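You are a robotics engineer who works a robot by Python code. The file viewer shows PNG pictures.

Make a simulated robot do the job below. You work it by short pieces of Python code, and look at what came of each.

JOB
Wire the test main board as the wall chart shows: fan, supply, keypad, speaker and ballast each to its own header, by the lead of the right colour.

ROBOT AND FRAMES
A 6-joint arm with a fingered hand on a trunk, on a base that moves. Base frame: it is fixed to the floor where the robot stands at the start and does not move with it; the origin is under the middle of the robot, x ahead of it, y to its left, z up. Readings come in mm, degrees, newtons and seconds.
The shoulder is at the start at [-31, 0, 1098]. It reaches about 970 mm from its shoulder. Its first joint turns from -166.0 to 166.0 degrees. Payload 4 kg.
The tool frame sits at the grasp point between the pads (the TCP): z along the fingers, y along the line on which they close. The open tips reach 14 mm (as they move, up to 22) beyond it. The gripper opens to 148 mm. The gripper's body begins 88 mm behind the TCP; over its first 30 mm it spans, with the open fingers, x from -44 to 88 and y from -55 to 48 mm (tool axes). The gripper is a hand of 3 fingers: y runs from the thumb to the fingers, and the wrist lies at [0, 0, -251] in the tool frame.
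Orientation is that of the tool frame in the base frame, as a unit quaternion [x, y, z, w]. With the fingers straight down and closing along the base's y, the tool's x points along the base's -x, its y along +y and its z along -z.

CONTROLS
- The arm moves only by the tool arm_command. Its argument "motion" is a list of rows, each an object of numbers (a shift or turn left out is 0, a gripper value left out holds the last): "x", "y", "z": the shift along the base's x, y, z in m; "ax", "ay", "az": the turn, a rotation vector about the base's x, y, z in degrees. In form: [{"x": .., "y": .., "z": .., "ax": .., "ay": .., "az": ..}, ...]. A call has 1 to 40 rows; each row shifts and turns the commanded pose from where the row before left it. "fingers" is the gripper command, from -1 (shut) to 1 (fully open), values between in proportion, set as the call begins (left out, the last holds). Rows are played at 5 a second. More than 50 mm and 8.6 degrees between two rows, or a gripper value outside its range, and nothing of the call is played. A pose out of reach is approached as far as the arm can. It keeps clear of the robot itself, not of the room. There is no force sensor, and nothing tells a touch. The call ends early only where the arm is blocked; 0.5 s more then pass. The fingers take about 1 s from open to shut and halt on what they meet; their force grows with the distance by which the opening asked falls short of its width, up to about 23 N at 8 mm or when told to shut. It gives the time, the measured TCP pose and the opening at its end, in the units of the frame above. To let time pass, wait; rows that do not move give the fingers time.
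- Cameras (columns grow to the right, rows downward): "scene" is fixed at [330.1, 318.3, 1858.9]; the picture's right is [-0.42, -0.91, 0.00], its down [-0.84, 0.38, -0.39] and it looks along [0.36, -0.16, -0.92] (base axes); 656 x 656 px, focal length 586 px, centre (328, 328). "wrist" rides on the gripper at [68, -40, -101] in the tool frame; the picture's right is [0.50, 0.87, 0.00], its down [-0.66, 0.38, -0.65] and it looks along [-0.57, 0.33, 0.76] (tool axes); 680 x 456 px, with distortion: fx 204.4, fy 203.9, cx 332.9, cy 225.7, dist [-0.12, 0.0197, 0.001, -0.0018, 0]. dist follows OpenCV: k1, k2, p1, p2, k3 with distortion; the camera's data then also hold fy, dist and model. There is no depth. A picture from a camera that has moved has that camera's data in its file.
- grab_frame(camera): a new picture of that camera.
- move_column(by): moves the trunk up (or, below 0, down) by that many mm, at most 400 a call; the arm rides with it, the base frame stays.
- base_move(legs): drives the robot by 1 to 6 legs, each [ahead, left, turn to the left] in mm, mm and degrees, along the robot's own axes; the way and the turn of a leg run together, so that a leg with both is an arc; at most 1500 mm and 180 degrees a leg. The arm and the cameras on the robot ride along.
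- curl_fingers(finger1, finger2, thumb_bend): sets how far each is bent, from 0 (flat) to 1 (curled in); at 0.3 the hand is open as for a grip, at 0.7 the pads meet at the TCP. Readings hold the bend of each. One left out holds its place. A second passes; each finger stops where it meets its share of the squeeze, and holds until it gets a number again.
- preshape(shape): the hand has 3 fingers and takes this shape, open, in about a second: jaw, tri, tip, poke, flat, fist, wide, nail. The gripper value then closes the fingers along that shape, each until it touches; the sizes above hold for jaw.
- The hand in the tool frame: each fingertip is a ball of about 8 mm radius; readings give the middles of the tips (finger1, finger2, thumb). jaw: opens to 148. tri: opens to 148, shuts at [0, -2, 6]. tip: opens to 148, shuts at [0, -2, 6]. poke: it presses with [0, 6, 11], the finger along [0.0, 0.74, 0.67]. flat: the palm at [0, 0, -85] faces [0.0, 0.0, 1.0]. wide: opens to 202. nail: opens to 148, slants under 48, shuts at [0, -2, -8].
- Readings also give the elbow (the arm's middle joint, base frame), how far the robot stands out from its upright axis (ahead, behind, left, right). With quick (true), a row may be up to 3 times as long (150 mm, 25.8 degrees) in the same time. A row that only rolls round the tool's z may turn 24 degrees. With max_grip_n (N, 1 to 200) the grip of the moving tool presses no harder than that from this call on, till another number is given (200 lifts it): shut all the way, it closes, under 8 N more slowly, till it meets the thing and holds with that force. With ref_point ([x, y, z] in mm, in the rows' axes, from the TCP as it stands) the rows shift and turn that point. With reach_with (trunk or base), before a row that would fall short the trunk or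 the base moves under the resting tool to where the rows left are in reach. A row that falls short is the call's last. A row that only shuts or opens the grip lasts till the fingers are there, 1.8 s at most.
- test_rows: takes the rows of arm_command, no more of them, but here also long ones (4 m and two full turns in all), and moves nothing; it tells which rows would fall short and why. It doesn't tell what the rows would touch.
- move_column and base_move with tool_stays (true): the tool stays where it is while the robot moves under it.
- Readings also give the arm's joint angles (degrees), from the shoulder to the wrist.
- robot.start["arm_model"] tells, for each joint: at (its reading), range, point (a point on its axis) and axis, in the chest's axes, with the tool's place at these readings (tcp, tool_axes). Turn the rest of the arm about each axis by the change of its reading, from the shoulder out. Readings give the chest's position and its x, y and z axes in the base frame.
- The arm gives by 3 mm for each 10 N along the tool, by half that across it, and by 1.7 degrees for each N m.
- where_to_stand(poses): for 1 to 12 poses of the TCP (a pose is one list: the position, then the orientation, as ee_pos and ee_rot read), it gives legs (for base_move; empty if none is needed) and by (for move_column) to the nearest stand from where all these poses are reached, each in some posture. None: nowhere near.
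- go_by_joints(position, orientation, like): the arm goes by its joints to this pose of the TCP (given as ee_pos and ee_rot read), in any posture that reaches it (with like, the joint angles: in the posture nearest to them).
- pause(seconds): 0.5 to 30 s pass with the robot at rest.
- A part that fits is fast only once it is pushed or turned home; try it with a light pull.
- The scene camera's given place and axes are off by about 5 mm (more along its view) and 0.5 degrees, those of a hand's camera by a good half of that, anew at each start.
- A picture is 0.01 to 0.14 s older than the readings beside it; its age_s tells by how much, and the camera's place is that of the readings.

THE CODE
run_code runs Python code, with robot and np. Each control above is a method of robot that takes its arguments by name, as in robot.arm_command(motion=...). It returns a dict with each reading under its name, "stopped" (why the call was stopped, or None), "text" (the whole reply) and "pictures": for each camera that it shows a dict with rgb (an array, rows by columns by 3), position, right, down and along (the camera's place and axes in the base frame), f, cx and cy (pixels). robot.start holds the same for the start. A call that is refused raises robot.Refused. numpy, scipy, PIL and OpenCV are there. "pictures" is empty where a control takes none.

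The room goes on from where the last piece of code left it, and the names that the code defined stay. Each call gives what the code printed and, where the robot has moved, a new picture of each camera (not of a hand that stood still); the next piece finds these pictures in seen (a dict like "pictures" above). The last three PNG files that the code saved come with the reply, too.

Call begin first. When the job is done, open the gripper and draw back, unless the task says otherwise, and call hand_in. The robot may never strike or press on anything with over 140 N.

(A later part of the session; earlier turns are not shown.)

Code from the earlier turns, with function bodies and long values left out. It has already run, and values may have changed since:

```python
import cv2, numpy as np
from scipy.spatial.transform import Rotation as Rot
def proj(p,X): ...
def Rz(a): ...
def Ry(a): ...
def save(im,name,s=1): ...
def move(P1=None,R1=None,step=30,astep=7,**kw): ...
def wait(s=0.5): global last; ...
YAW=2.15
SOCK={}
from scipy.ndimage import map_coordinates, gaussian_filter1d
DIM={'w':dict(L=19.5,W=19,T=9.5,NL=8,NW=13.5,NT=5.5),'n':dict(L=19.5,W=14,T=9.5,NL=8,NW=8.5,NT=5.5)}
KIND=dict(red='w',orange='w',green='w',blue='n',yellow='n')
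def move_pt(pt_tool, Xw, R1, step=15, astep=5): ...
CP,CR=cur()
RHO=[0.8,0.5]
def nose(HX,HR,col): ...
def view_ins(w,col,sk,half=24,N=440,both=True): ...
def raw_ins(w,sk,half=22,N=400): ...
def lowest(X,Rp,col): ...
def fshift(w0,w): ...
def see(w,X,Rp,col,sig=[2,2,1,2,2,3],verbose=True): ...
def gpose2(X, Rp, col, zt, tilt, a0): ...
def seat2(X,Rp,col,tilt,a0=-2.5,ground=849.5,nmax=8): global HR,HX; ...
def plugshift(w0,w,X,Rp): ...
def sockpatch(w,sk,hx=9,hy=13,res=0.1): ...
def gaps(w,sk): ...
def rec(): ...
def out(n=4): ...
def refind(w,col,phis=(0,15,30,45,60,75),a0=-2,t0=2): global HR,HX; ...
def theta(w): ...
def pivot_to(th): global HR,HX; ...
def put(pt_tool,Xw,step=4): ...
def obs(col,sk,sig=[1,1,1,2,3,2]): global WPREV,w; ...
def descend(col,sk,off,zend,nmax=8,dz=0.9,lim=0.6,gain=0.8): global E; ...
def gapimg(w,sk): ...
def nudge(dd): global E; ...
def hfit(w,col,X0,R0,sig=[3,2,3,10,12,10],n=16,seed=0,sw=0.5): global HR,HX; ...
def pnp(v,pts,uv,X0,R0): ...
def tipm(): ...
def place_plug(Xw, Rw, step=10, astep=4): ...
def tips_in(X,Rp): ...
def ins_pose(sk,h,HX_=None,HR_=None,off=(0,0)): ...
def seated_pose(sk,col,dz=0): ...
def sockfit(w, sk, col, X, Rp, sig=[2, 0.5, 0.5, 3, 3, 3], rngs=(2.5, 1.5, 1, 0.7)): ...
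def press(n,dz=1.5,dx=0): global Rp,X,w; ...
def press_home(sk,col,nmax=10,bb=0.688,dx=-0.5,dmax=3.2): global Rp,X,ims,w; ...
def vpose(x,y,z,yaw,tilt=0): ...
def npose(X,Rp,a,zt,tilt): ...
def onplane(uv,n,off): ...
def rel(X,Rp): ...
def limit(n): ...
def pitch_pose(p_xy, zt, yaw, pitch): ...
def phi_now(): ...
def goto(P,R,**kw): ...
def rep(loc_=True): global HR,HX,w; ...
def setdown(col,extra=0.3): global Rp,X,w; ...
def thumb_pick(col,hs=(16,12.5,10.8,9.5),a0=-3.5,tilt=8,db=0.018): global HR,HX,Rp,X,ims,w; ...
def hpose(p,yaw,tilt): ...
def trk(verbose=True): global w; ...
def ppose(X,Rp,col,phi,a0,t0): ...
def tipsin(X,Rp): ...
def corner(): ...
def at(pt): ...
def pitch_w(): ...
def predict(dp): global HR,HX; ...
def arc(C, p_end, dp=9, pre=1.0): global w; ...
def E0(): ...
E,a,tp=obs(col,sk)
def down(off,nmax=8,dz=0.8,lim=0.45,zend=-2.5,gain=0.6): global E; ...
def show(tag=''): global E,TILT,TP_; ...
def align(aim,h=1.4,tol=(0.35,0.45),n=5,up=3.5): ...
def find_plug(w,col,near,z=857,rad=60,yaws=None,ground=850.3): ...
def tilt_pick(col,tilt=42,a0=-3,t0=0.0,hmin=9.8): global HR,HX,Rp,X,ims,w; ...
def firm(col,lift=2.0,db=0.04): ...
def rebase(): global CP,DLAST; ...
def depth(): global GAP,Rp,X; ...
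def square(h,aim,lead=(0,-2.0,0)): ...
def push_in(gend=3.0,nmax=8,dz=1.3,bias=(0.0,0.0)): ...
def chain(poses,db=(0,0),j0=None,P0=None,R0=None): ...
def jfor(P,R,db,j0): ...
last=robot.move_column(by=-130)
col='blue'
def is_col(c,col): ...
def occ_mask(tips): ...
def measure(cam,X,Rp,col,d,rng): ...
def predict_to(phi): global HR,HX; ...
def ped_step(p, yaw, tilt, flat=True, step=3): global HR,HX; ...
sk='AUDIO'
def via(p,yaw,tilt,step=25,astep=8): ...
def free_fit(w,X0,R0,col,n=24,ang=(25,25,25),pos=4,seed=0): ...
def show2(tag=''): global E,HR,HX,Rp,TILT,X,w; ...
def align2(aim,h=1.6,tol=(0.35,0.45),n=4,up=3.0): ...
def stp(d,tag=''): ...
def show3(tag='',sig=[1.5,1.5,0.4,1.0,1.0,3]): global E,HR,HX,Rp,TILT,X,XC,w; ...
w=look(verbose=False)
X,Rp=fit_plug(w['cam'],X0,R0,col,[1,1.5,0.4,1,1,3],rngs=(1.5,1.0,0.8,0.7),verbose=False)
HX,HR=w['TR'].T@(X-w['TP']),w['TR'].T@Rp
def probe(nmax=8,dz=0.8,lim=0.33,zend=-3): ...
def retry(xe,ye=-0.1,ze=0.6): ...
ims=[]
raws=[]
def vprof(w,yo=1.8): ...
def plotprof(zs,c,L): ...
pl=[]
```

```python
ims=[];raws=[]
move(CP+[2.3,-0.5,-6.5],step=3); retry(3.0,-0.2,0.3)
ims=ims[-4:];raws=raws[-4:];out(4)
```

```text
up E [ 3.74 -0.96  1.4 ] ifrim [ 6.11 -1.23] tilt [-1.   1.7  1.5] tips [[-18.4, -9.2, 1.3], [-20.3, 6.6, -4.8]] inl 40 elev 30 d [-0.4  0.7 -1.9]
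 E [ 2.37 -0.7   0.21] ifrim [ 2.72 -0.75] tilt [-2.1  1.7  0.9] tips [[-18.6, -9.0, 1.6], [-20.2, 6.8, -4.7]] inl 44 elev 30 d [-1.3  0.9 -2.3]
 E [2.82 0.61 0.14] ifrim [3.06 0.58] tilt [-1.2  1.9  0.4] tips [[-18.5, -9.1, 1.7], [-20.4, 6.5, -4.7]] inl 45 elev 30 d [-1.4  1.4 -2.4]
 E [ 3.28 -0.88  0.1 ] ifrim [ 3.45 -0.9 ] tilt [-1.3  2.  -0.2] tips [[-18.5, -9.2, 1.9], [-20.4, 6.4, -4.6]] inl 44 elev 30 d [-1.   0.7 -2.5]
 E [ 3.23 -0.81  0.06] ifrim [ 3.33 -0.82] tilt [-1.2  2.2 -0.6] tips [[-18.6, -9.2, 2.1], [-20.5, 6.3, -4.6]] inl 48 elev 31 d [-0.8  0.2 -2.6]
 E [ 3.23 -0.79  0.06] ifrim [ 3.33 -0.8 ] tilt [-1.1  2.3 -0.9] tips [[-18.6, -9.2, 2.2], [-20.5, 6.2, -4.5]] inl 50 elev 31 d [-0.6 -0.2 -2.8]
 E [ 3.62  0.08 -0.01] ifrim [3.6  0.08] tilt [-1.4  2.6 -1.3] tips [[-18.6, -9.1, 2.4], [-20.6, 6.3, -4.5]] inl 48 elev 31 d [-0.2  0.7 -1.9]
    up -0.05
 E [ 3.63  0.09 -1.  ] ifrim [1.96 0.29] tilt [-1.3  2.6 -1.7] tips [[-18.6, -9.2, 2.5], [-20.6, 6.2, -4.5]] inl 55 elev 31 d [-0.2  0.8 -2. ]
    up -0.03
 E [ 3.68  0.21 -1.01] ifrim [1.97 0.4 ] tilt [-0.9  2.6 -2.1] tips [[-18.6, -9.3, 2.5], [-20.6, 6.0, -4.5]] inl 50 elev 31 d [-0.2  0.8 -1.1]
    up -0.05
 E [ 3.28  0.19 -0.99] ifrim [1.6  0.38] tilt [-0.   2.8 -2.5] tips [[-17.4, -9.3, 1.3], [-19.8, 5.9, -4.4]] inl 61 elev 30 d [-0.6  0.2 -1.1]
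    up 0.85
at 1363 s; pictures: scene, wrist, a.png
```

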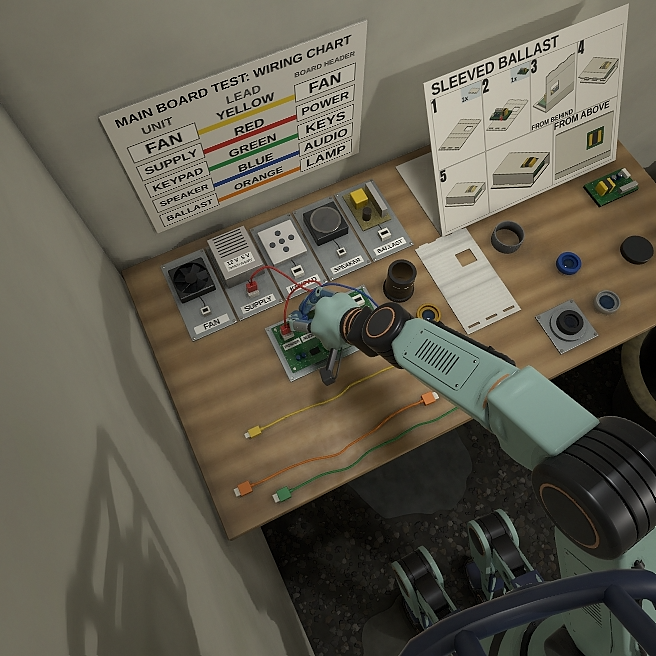

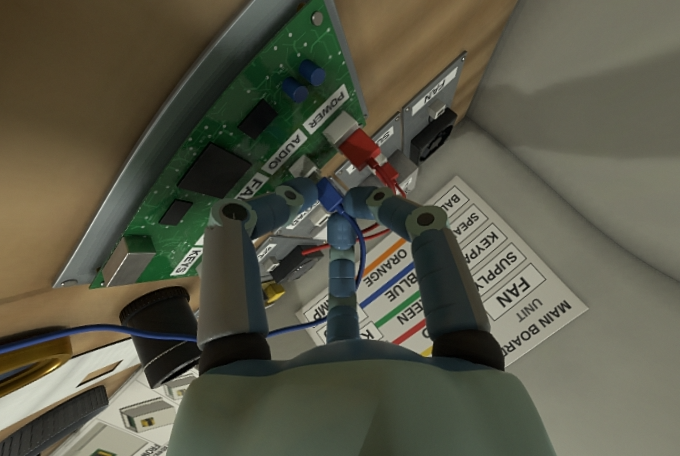

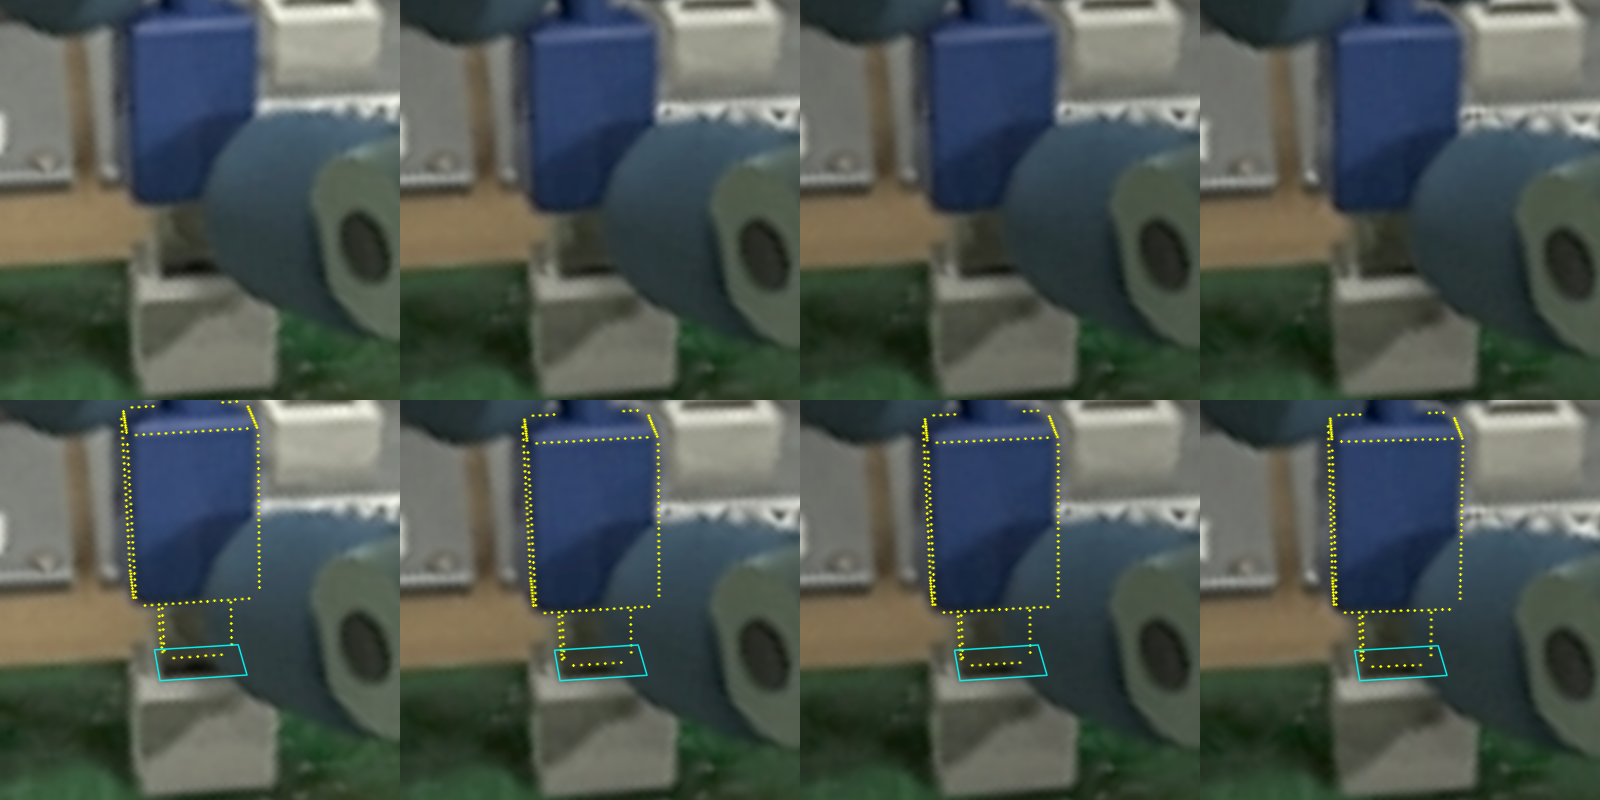

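```python
ims=[];raws=[]
sg=[2,2,0.6,2,1.5,4]
pt=nose(HX,HR,col); move_pt(pt,CP+CR@pt+[-1.0,0,-0.3],Ry(-3)@CR,astep=1.5); wait(); show3('upright',sg)
for i in range(3):
    move(CP+[0,0,-1.0]); wait(); n_=show3('push',sg); print(last['bend'],last['fingertips'][:2])
    if abs(TILT[0])>6 or n_<30: break
out(4)
```

```text
upright E [ 2.23  0.61 -0.87] ifrim [0.53 0.79] tilt [ 0.1 -0.6 -2.1] tips [[-17.0, -9.5, 1.4], [-19.4, 5.7, -4.3]] inl 46 elev 27 d [-1.   0.8 -1.1]
push E [ 2.31  0.57 -0.67] ifrim [0.98 0.72] tilt [-1.7 -0.7 -2.5] tips [[-16.9, -8.9, 1.9], [-19.2, 4.8, -4.0]] inl 56 elev 27 d [-1.   1.7 -0.7]
[0.69, 0.71, 0.6] [[9.4, 4.6, 5.0], [-5.5, 5.4, 2.6]]
push E [ 2.82  0.35 -0.64] ifrim [1.55 0.5 ] tilt [-1.3 -0.6 -2.7] tips [[-17.2, -9.4, 0.8], [-18.9, 4.9, -3.8]] inl 58 elev 27 d [-0.6  1.2 -0. ]
[0.69, 0.71, 0.6] [[9.3, 6.1, 5.6], [-5.5, 5.4, 2.6]]
push E [ 2.59  0.58 -0.63] ifrim [1.31 0.72] tilt [-0.1 -0.9 -4.2] tips [[-16.2, -9.7, 1.1], [-18.2, 4.4, -3.9]] inl 55 elev 26 d [-1.1  1.   0.2]
[0.69, 0.71, 0.6] [[9.3, 6.1, 5.6], [-5.5, 5.4, 2.6]]
at 1367 s; pictures: scene, wrist, a.png
```

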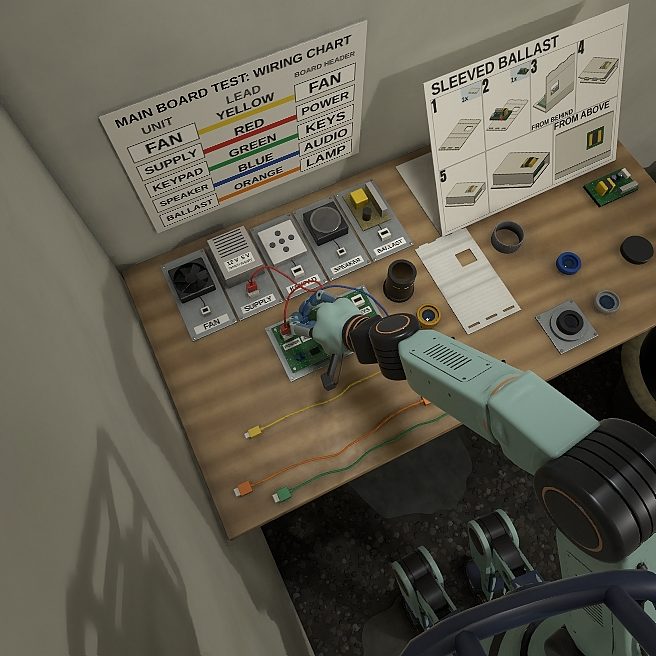

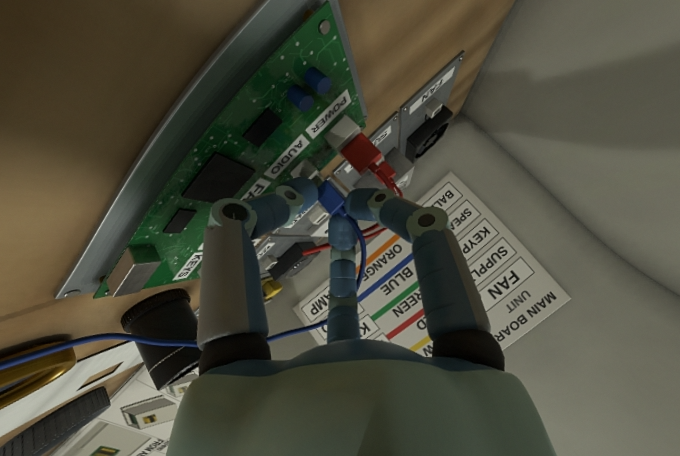

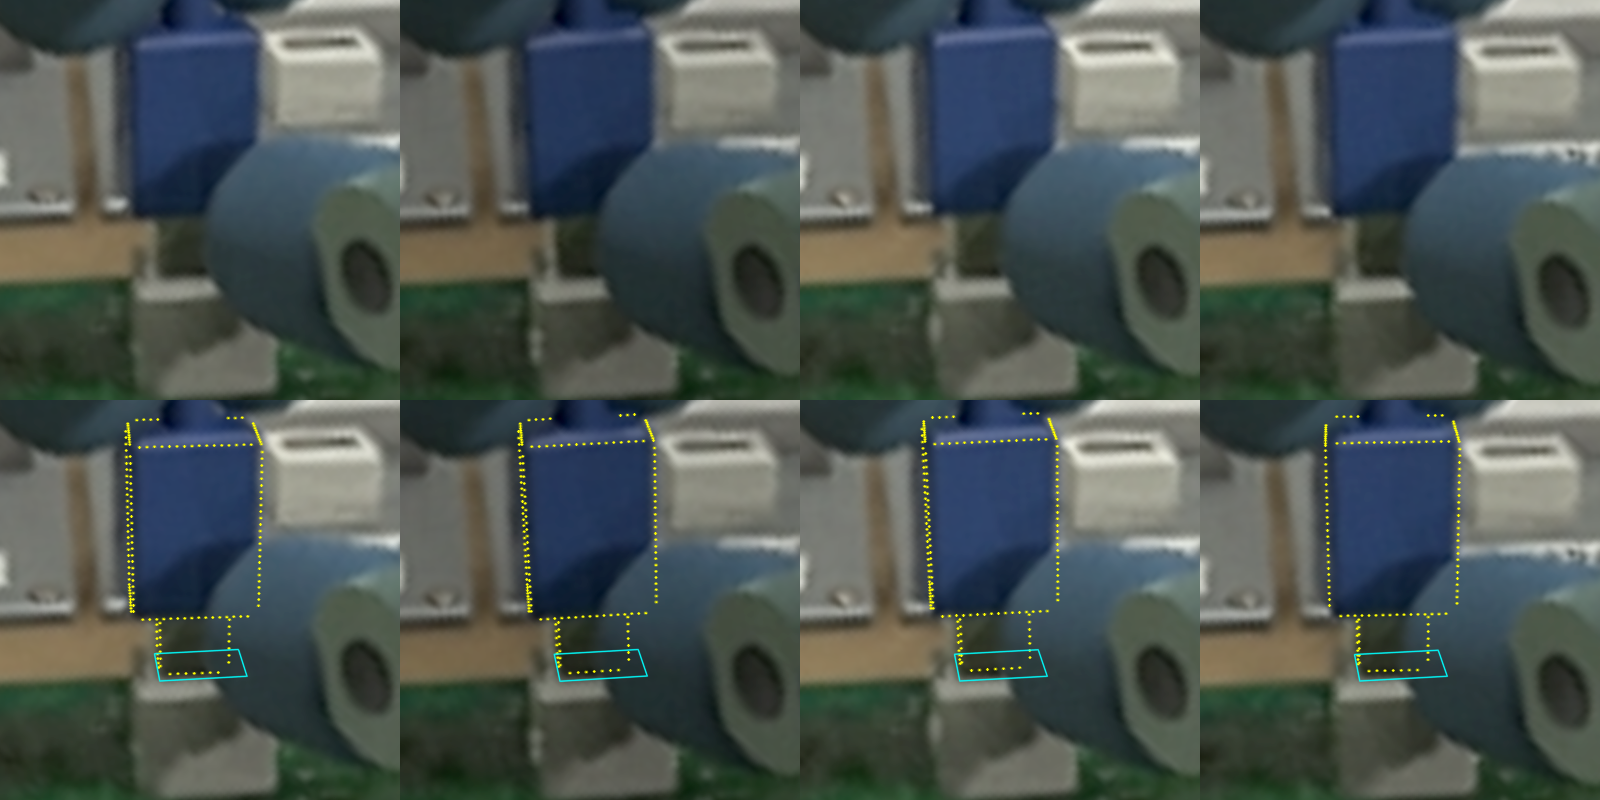

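```python
ims=[];raws=[]
move(CP+[0,0,8],step=3); wait(); show3('up',sg)
pt=nose(HX,HR,col); move_pt(pt,CP+CR@pt,Rot.from_rotvec([8-TILT[0],11,2],degrees=True).as_matrix()@CR,astep=3); wait(); show3('tilted',sg); show3('again',sg); print(last['joint angles'])
save(np.hstack([raw_ins(w,sk,26,600),view_ins(w,col,sk,26,600,False),plotprof(*vprof(w,1.0))[:, :600].repeat(2,0)]),'b.png')
```

```text
up E [4.04 1.2  4.83] ifrim [13.56  0.26] tilt [ 3.3 -0.6 -4.1] tips [[-15.1, -9.6, 3.1], [-19.2, 4.2, -3.7]] inl 34 elev 27 d [ 0.4 -0.1 -1.1]
tilted E [3.56 2.25 3.87] ifrim [8.47 2.17] tilt [ 8.3 10.7 -3.2] tips [[-16.4, -9.9, 3.1], [-20.6, 3.9, -3.8]] inl 58 elev 38 d [ 0.2  0.6 -0.8]
again E [3.37 2.27 3.86] ifrim [8.26 2.18] tilt [ 8.3 11.  -3.3] tips [[-16.4, -9.9, 3.2], [-20.7, 3.8, -3.8]] inl 64 elev 38 d [ 0.2  0.6 -0.8]
[-6.3, 17.6, 0.0, 96.3, 48.0, 24.6, -59.3]
at 1371 s; pictures: scene, wrist, b.png
```

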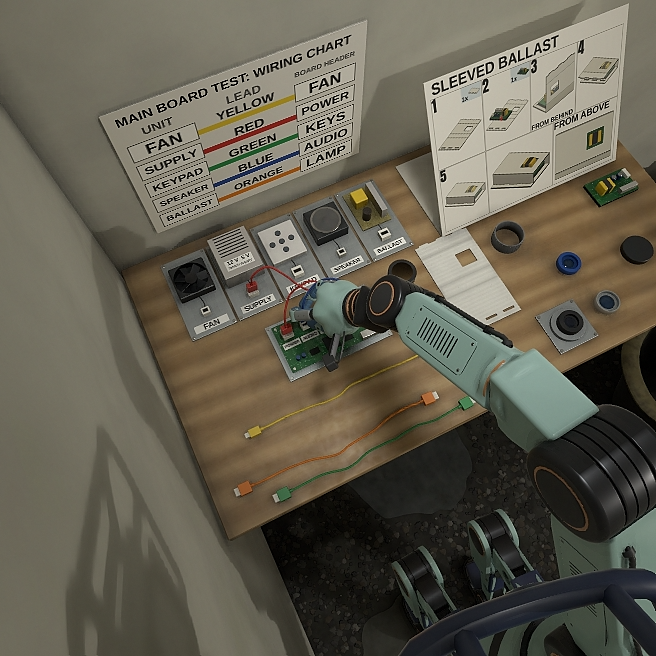

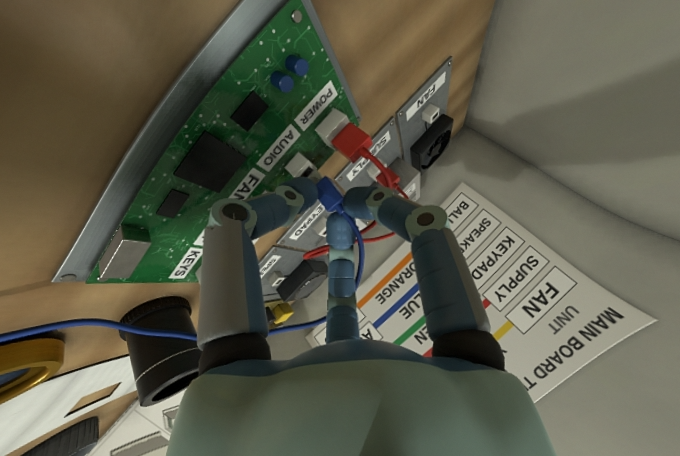

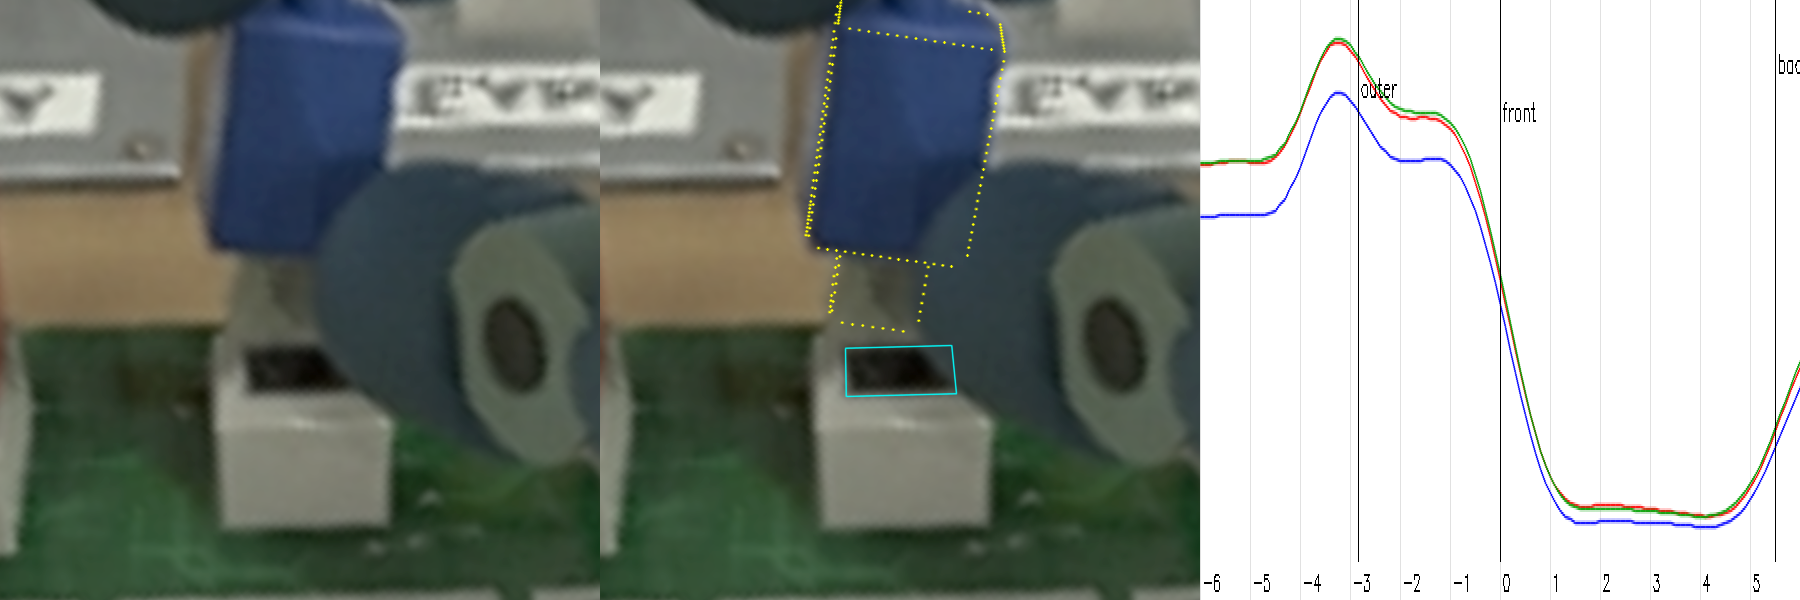

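```python
ims=[];raws=[]
move(CP+[-2.8,-0.5,-2.2]); wait(); show3()
probe(dz=0.8,zend=-3.5,lim=0.3)
ims=ims[-4:];raws=raws[-4:];out(4)
```

```text
E [-1.36  2.    1.91] ifrim [1.06 1.95] tilt [ 7.4 11.4 -3.1] tips [[-16.6, -9.6, 3.2], [-20.7, 4.2, -3.7]] inl 59 elev 38 d [-1.5  0.9 -0.5]
 E [-1.41  1.83  0.84] ifrim [-0.34  1.81] tilt [ 6.9 11.4 -2.9] tips [[-16.6, -9.5, 3.2], [-20.6, 4.3, -3.7]] inl 58 elev 38 d [-1.5  1.  -0.8]
    up 0.04
 E [-0.57  1.47 -0.15] ifrim [-0.77  1.47] tilt [ 7.  11.4 -2.9] tips [[-16.6, -9.5, 3.1], [-20.6, 4.3, -3.8]] inl 54 elev 38 d [-0.6  0.6 -1.1]
    up 0.05
 E [-0.61  1.6  -1.15] ifrim [-2.07  1.63] tilt [ 7.3 11.4 -3. ] tips [[-16.5, -9.6, 3.1], [-20.6, 4.2, -3.8]] inl 53 elev 38 d [-0.6  0.6 -1.3]
    up 0.06
 E [-0.46  1.68 -1.14] ifrim [-1.92  1.71] tilt [ 7.5 11.5 -2.8] tips [[-16.7, -9.1, 1.9], [-20.1, 4.3, -3.7]] inl 51 elev 38 d [-0.6  0.5 -1.1]
    up 0.65
at 1376 s; pictures: scene, wrist, a.png
```

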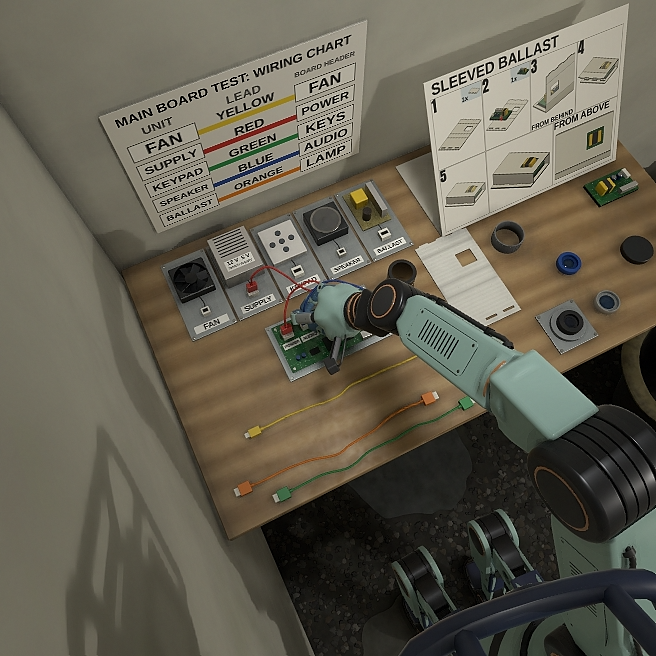

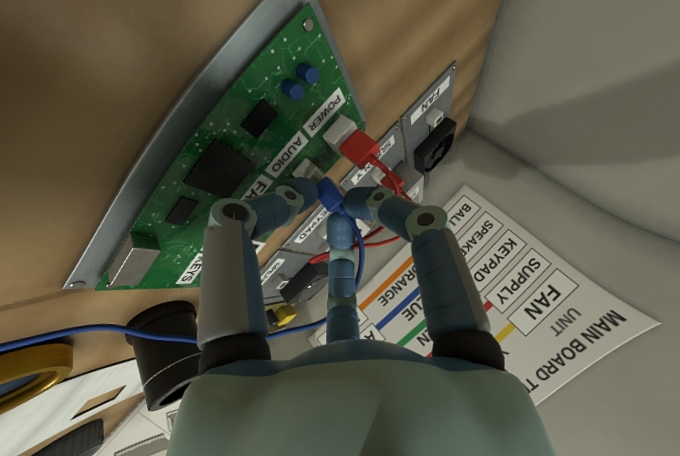

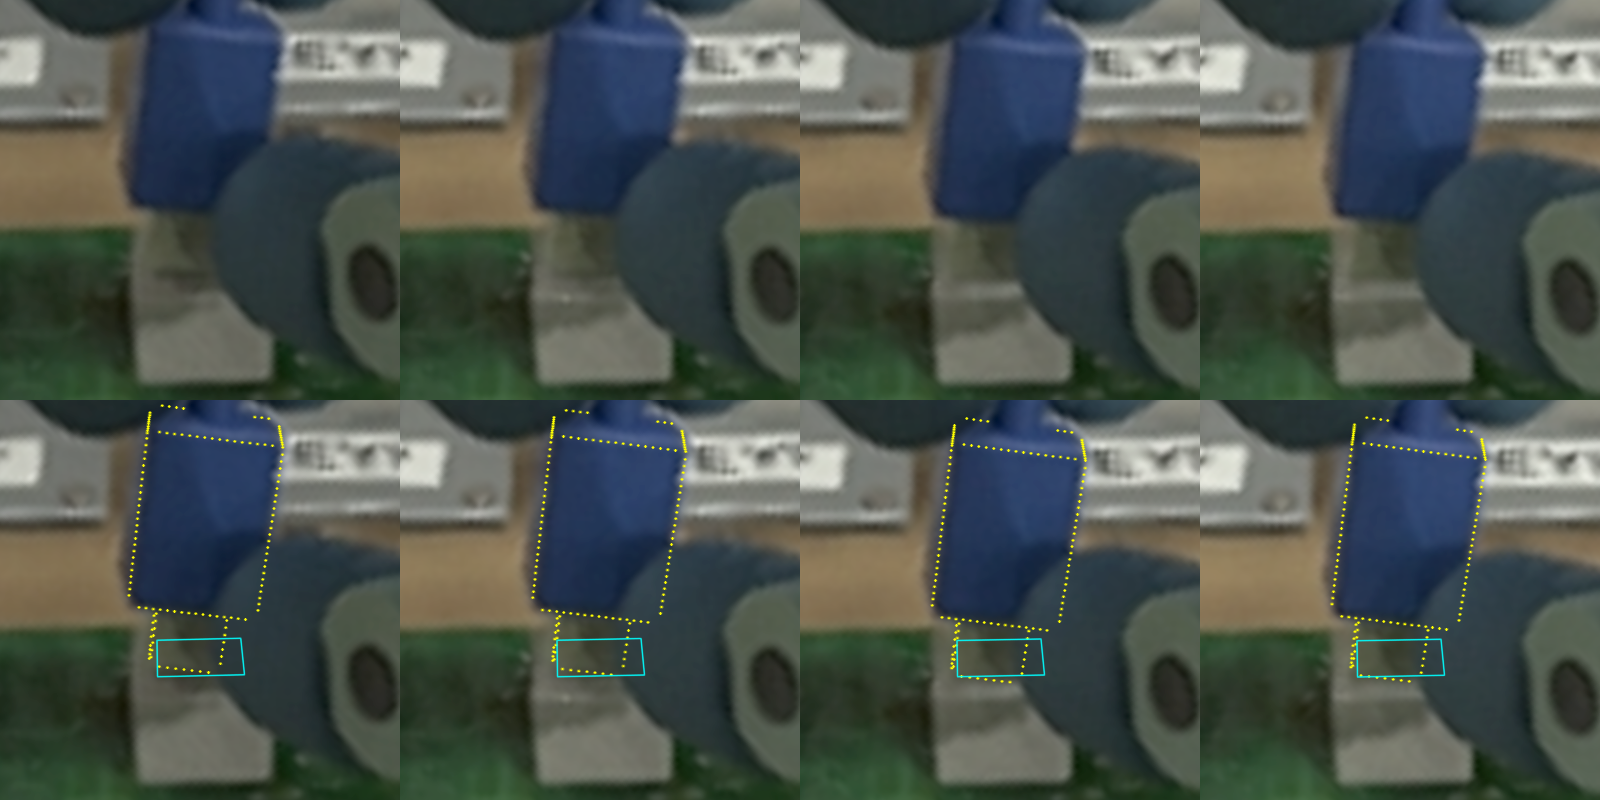

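```python
ims=[];raws=[]
for d in ([1.2,-1.0,0.3],[1.2,-1.0,0],[1.2,-1.0,0],[1.0,-0.8,-0.3]):
    move(CP+d); wait(); show3('',sg); print('   in hand',(nose(HX,HR,col)).round(2))
out(4)
```

```text
E [ 0.5   1.44 -1.33] ifrim [-1.19  1.47] tilt [ 8.1 11.6 -2.8] tips [[-17.0, -9.1, 1.8], [-20.5, 4.3, -3.8]] inl 56 elev 38 d [-0.6  0.9 -1.3]
   in hand [  4.11 -23.23  27.52]
 E [ 2.41  0.56 -1.48] ifrim [0.53 0.59] tilt [ 8.3 11.1 -2.1] tips [[-17.9, -10.0, 1.9], [-20.6, 4.2, -3.9]] inl 56 elev 38 d [ 0.1  1.1 -1.3]
   in hand [  4.04 -23.28  27.65]
 E [ 3.23  0.5  -1.16] ifrim [1.76 0.5 ] tilt [11.1 12.1 -1.7] tips [[-17.0, -10.0, 2.5], [-21.0, 4.1, -3.9]] inl 55 elev 38 d [ 0.3  0.4 -1.2]
   in hand [  5.84 -22.99  27.8 ]
 E [ 3.43 -0.17 -1.24] ifrim [ 1.88 -0.17] tilt [11.1 13.6 -2.8] tips [[-17.1, -10.3, 2.9], [-21.2, 3.7, -3.7]] inl 62 elev 38 d [ 0.2  0.8 -1. ]
   in hand [  5.92 -23.57  27.39]
at 1381 s; pictures: scene, wrist, a.png
```

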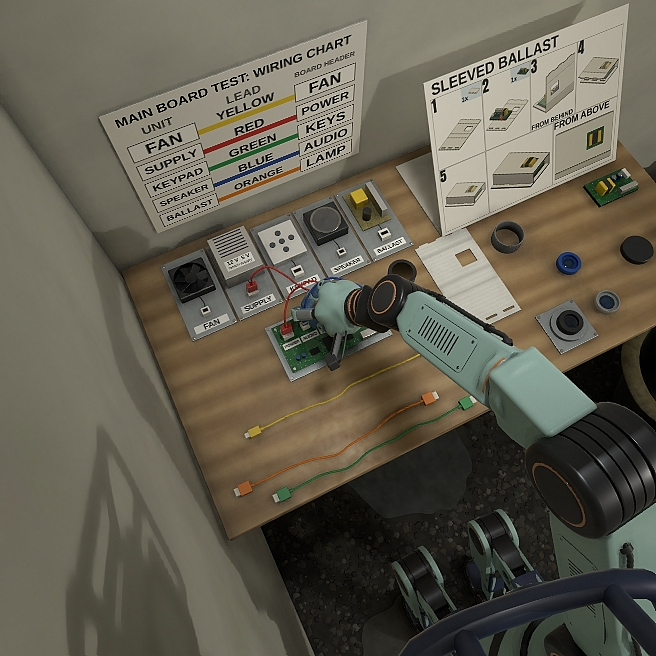

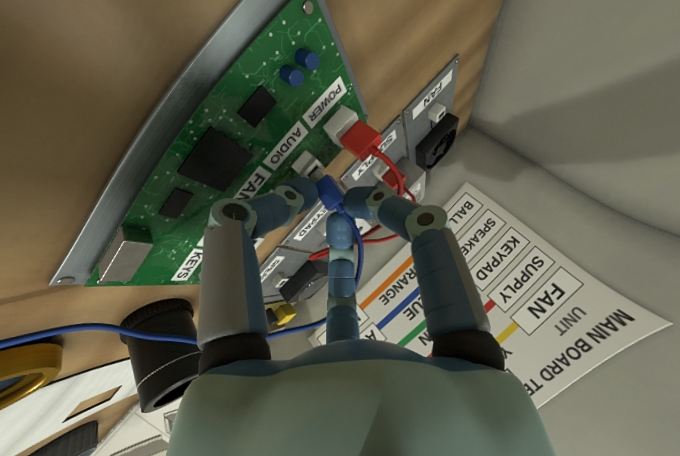

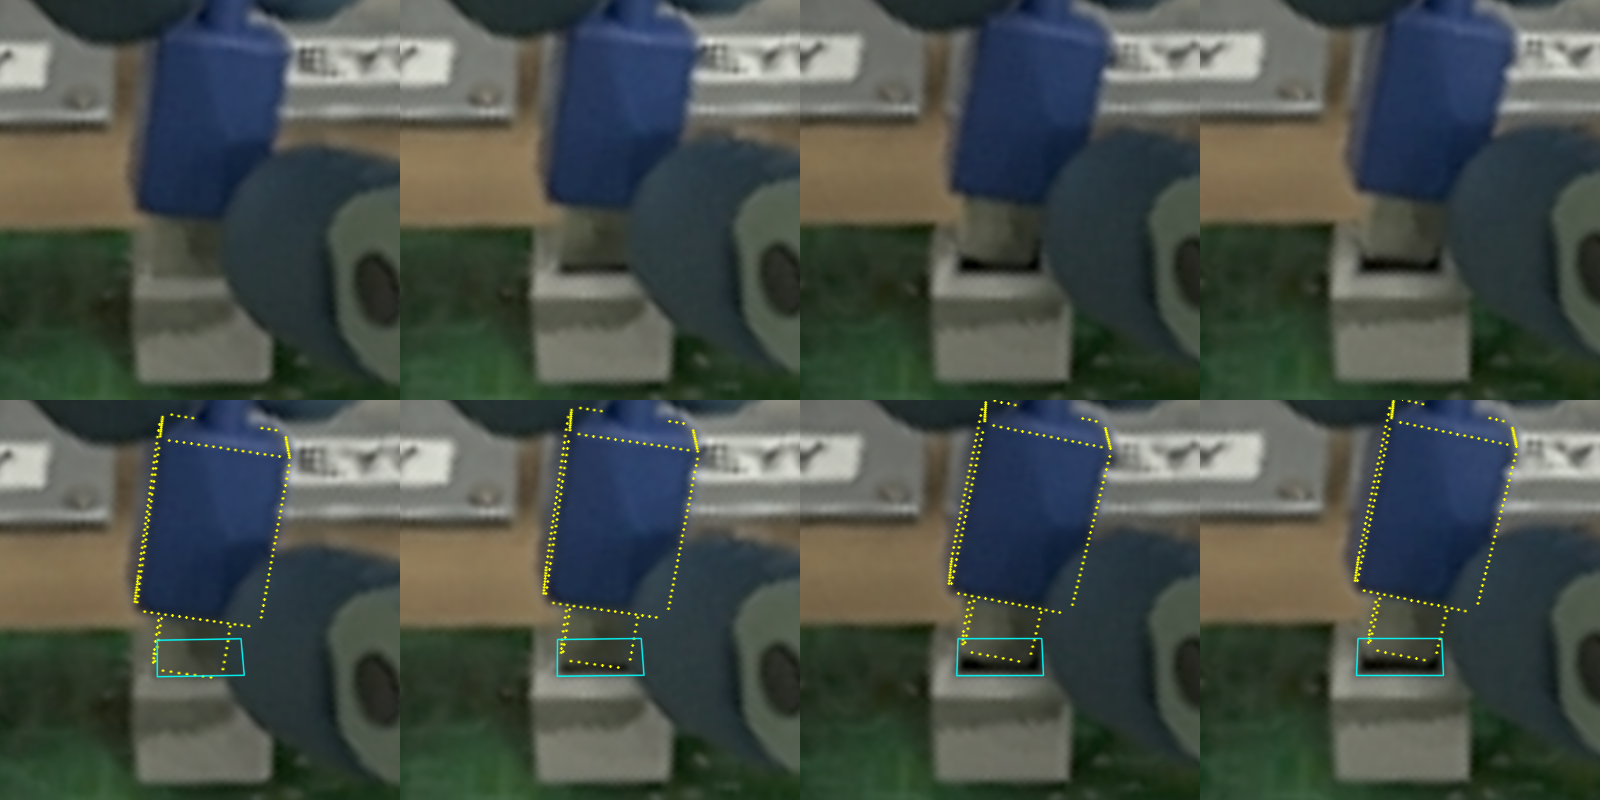

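```python
ims=[];raws=[]
H0=HX.copy()
for i in range(4):
    move(CP+[-0.3,0.3,-0.8]); wait(); show3('',sg); up=(w['TR']@(HX-H0))@(w['TR']@-HR[:,0]); print('    up %.2f'%up)
    if up>0.4: break
out(4)
```

```text
E [ 2.34 -1.19 -1.39] ifrim [ 0.58 -1.18] tilt [ 9.4 13.1 -3.2] tips [[-16.9, -9.5, 2.1], [-20.6, 4.2, -3.8]] inl 61 elev 38 d [-0.9  0.  -0.7]
    up 0.54
at 1386 s; pictures: scene, wrist, a.png
```

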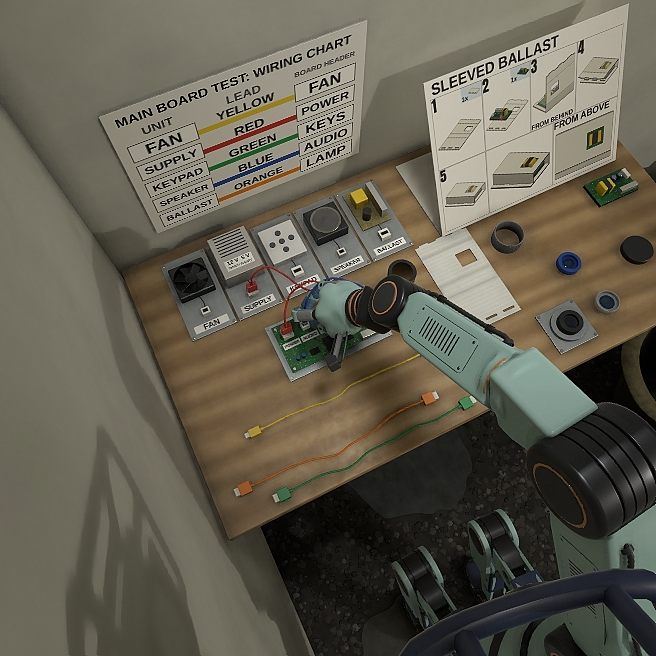

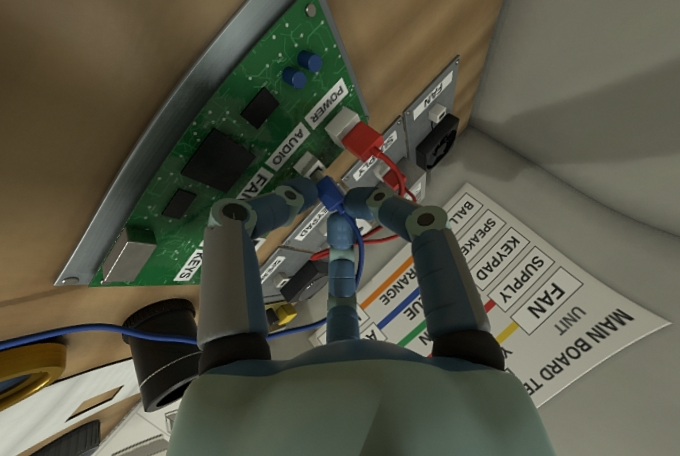

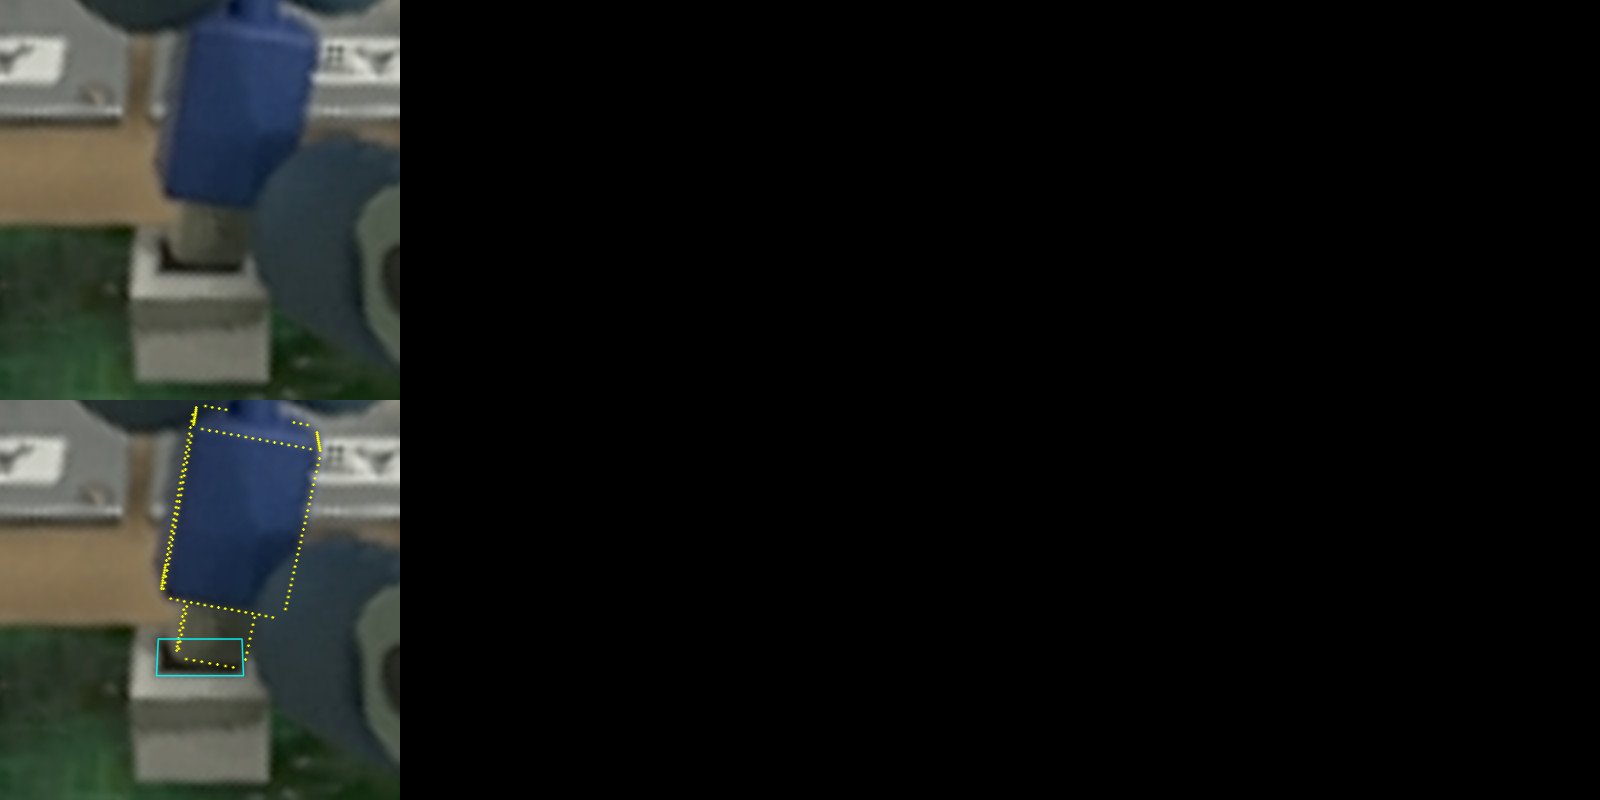

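```python
ims=[];raws=[]
for k in range(4):
    pt=nose(HX,HR,col); rv=-np.array([TILT[0],TILT[1]+2.5,TILT[2]])/(4-k)
    move_pt(pt,CP+CR@pt+[0,0.1,-0.35],Rot.from_rotvec(rv,degrees=True).as_matrix()@CR,astep=1.5); wait(); show3('',sg); print('   in hand',(nose(HX,HR,col)).round(2),HX.round(2))
out(4)
```

```text
E [ 2.22 -0.88 -1.56] ifrim [-0.06 -0.83] tilt [ 7.1  8.6 -0.7] tips [[-16.4, -9.0, 1.7], [-19.9, 4.9, -3.9]] inl 70 elev 34 d [-1.2 -0.2 -1.1]
   in hand [  5.56 -22.47  26.96] [ 3.18 -9.7  14.96]
 E [ 2.33 -1.06 -1.91] ifrim [-0.91 -0.89] tilt [1.4 3.9 0.4] tips [[-17.8, -8.7, 0.4], [-19.1, 5.6, -4.0]] inl 71 elev 30 d [-1.5  1.1 -1.5]
   in hand [  3.86 -22.61  26.38] [ 2.59 -9.55 14.54]
 E [ 2.71 -0.98 -1.75] ifrim [-0.71 -0.8 ] tilt [2.3 0.7 1. ] tips [[-17.4, -8.6, 0.3], [-19.1, 6.4, -4.3]] inl 73 elev 27 d [-1.1 -0.1 -1.1]
   in hand [  4.9  -22.13  26.64] [ 3.18 -9.25 14.65]
 E [ 2.72 -0.93 -1.88] ifrim [-1.52 -0.52] tilt [-0.5 -2.3  0.8] tips [[-17.3, -8.6, 0.1], [-18.9, 6.5, -4.2]] inl 70 elev 24 d [-1.   0.2 -1. ]
   in hand [  4.84 -22.14  26.45] [ 3.14 -9.21 14.52]
at 1393 s; pictures: scene, wrist, a.png
```

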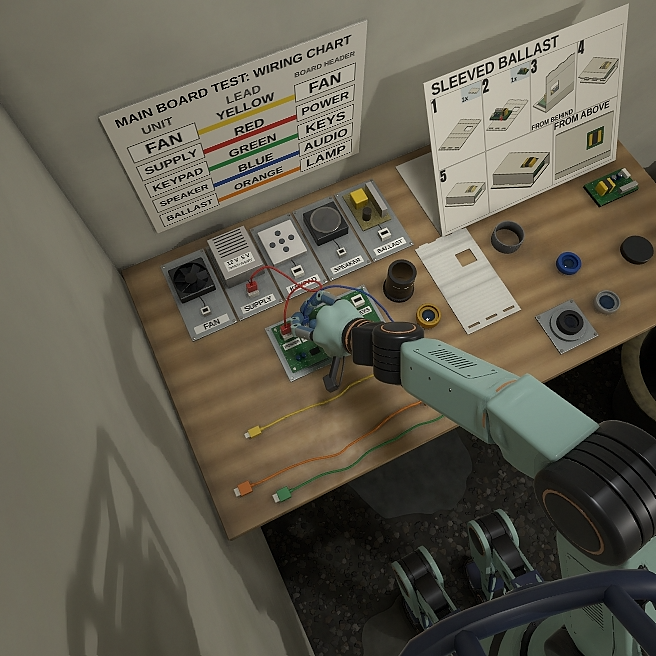

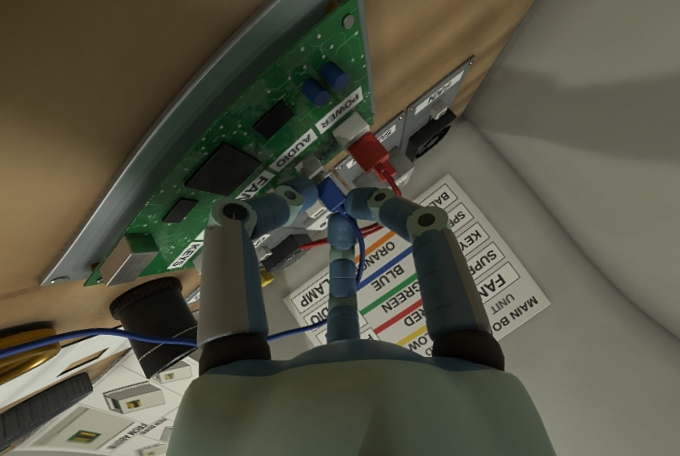

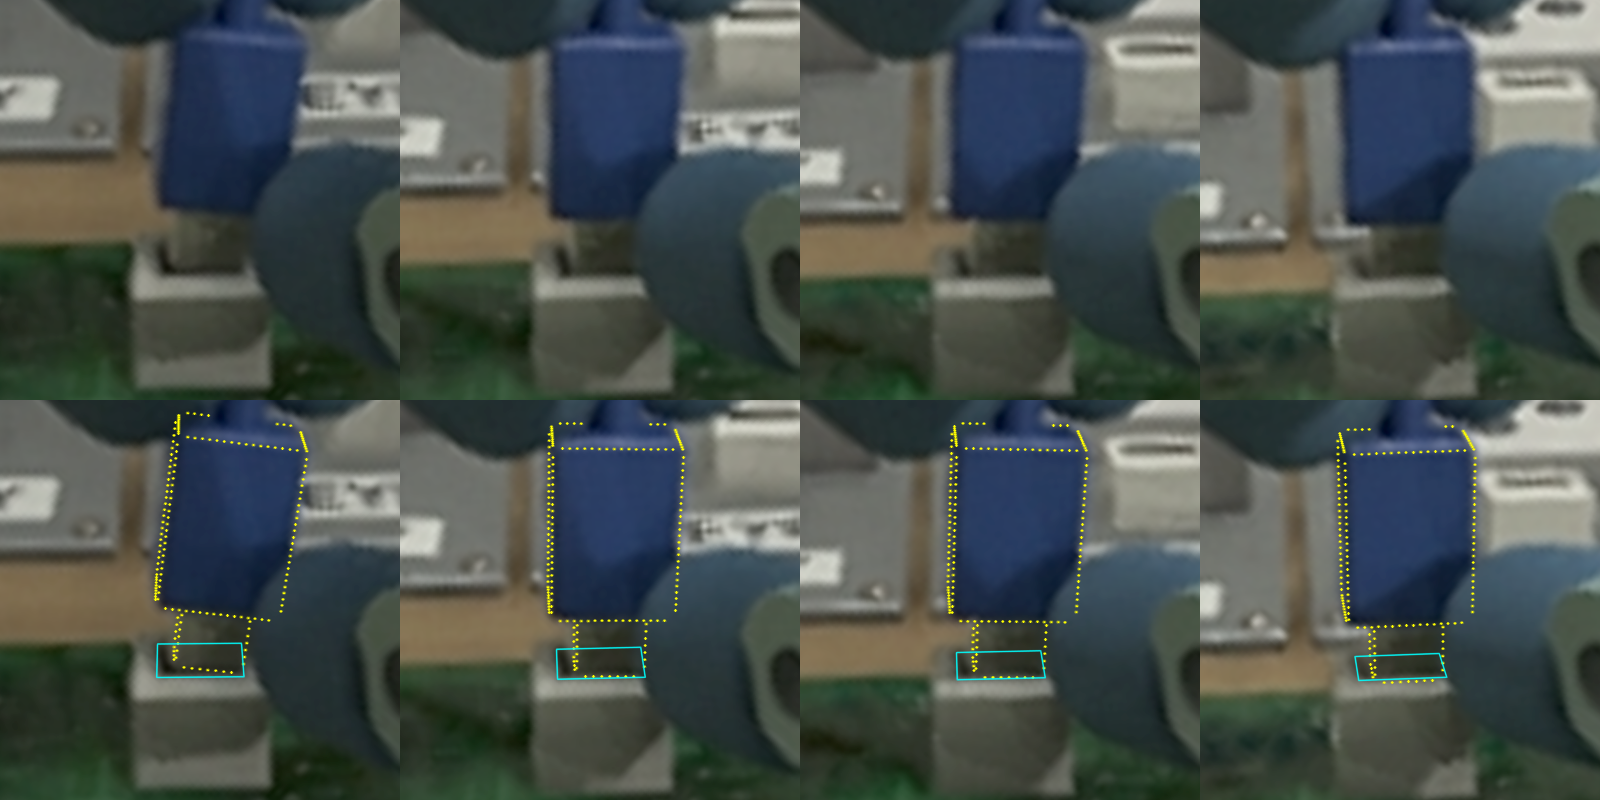

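```python
ims=[];raws=[]
z0=E[2]
for i in range(5):
    move(CP+[0,0.25*TILT[0],-1.0]); wait(); n_=show3('push',sg); print(last['bend'],last['fingertips'][:2])
    if abs(TILT[0])>7 or n_<30: break
out(5)
```

```text
push E [ 2.52 -0.86 -1.83] ifrim [-1.66 -0.46] tilt [-0.9 -2.6  1.6] tips [[-16.8, -8.4, -0.0], [-18.2, 6.7, -4.1]] inl 71 elev 24 d [-1.4  0.4 -0.5]
[0.69, 0.71, 0.6] [[9.2, 6.5, 5.0], [-6.3, 4.7, 2.9]]
push E [ 2.37 -0.77 -1.83] ifrim [-1.85 -0.36] tilt [-1.3 -3.1  1.8] tips [[-16.5, -8.3, -0.0], [-17.8, 6.9, -4.1]] inl 68 elev 23 d [-1.8  0.8  0.1]
[0.69, 0.71, 0.6] [[9.2, 6.5, 5.0], [-6.3, 4.7, 2.9]]
push E [ 2.65 -0.61 -1.92] ifrim [-1.82 -0.19] tilt [-1.1 -2.8  1.5] tips [[-16.3, -7.7, 0.4], [-18.2, 5.7, -4.1]] inl 67 elev 23 d [-1.4  1.   0.3]
[0.69, 0.71, 0.6] [[9.0, 6.6, 4.3], [-5.2, 6.0, 2.6]]
push E [ 2.31 -0.62 -2.34] ifrim [-3.2  -0.09] tilt [-1.3 -2.9  1. ] tips [[-16.0, -7.7, 0.5], [-17.8, 5.7, -4.1]] inl 66 elev 23 d [-1.8  1.3  0.5]
[0.69, 0.71, 0.6] [[9.0, 6.6, 4.3], [-5.2, 6.0, 2.6]]
push E [ 2.55 -0.64 -3.33] ifrim [-5.31  0.1 ] tilt [-0.8 -2.5  0.5] tips [[-16.1, -8.3, -1.0], [-17.6, 5.6, -4.0]] inl 69 elev 23 d [-1.5  1.4  0.2]
[0.69, 0.71, 0.6] [[8.7, 8.1, 5.3], [-5.2, 6.0, 2.6]]
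at 1397 s; pictures: scene, wrist, a.png
```

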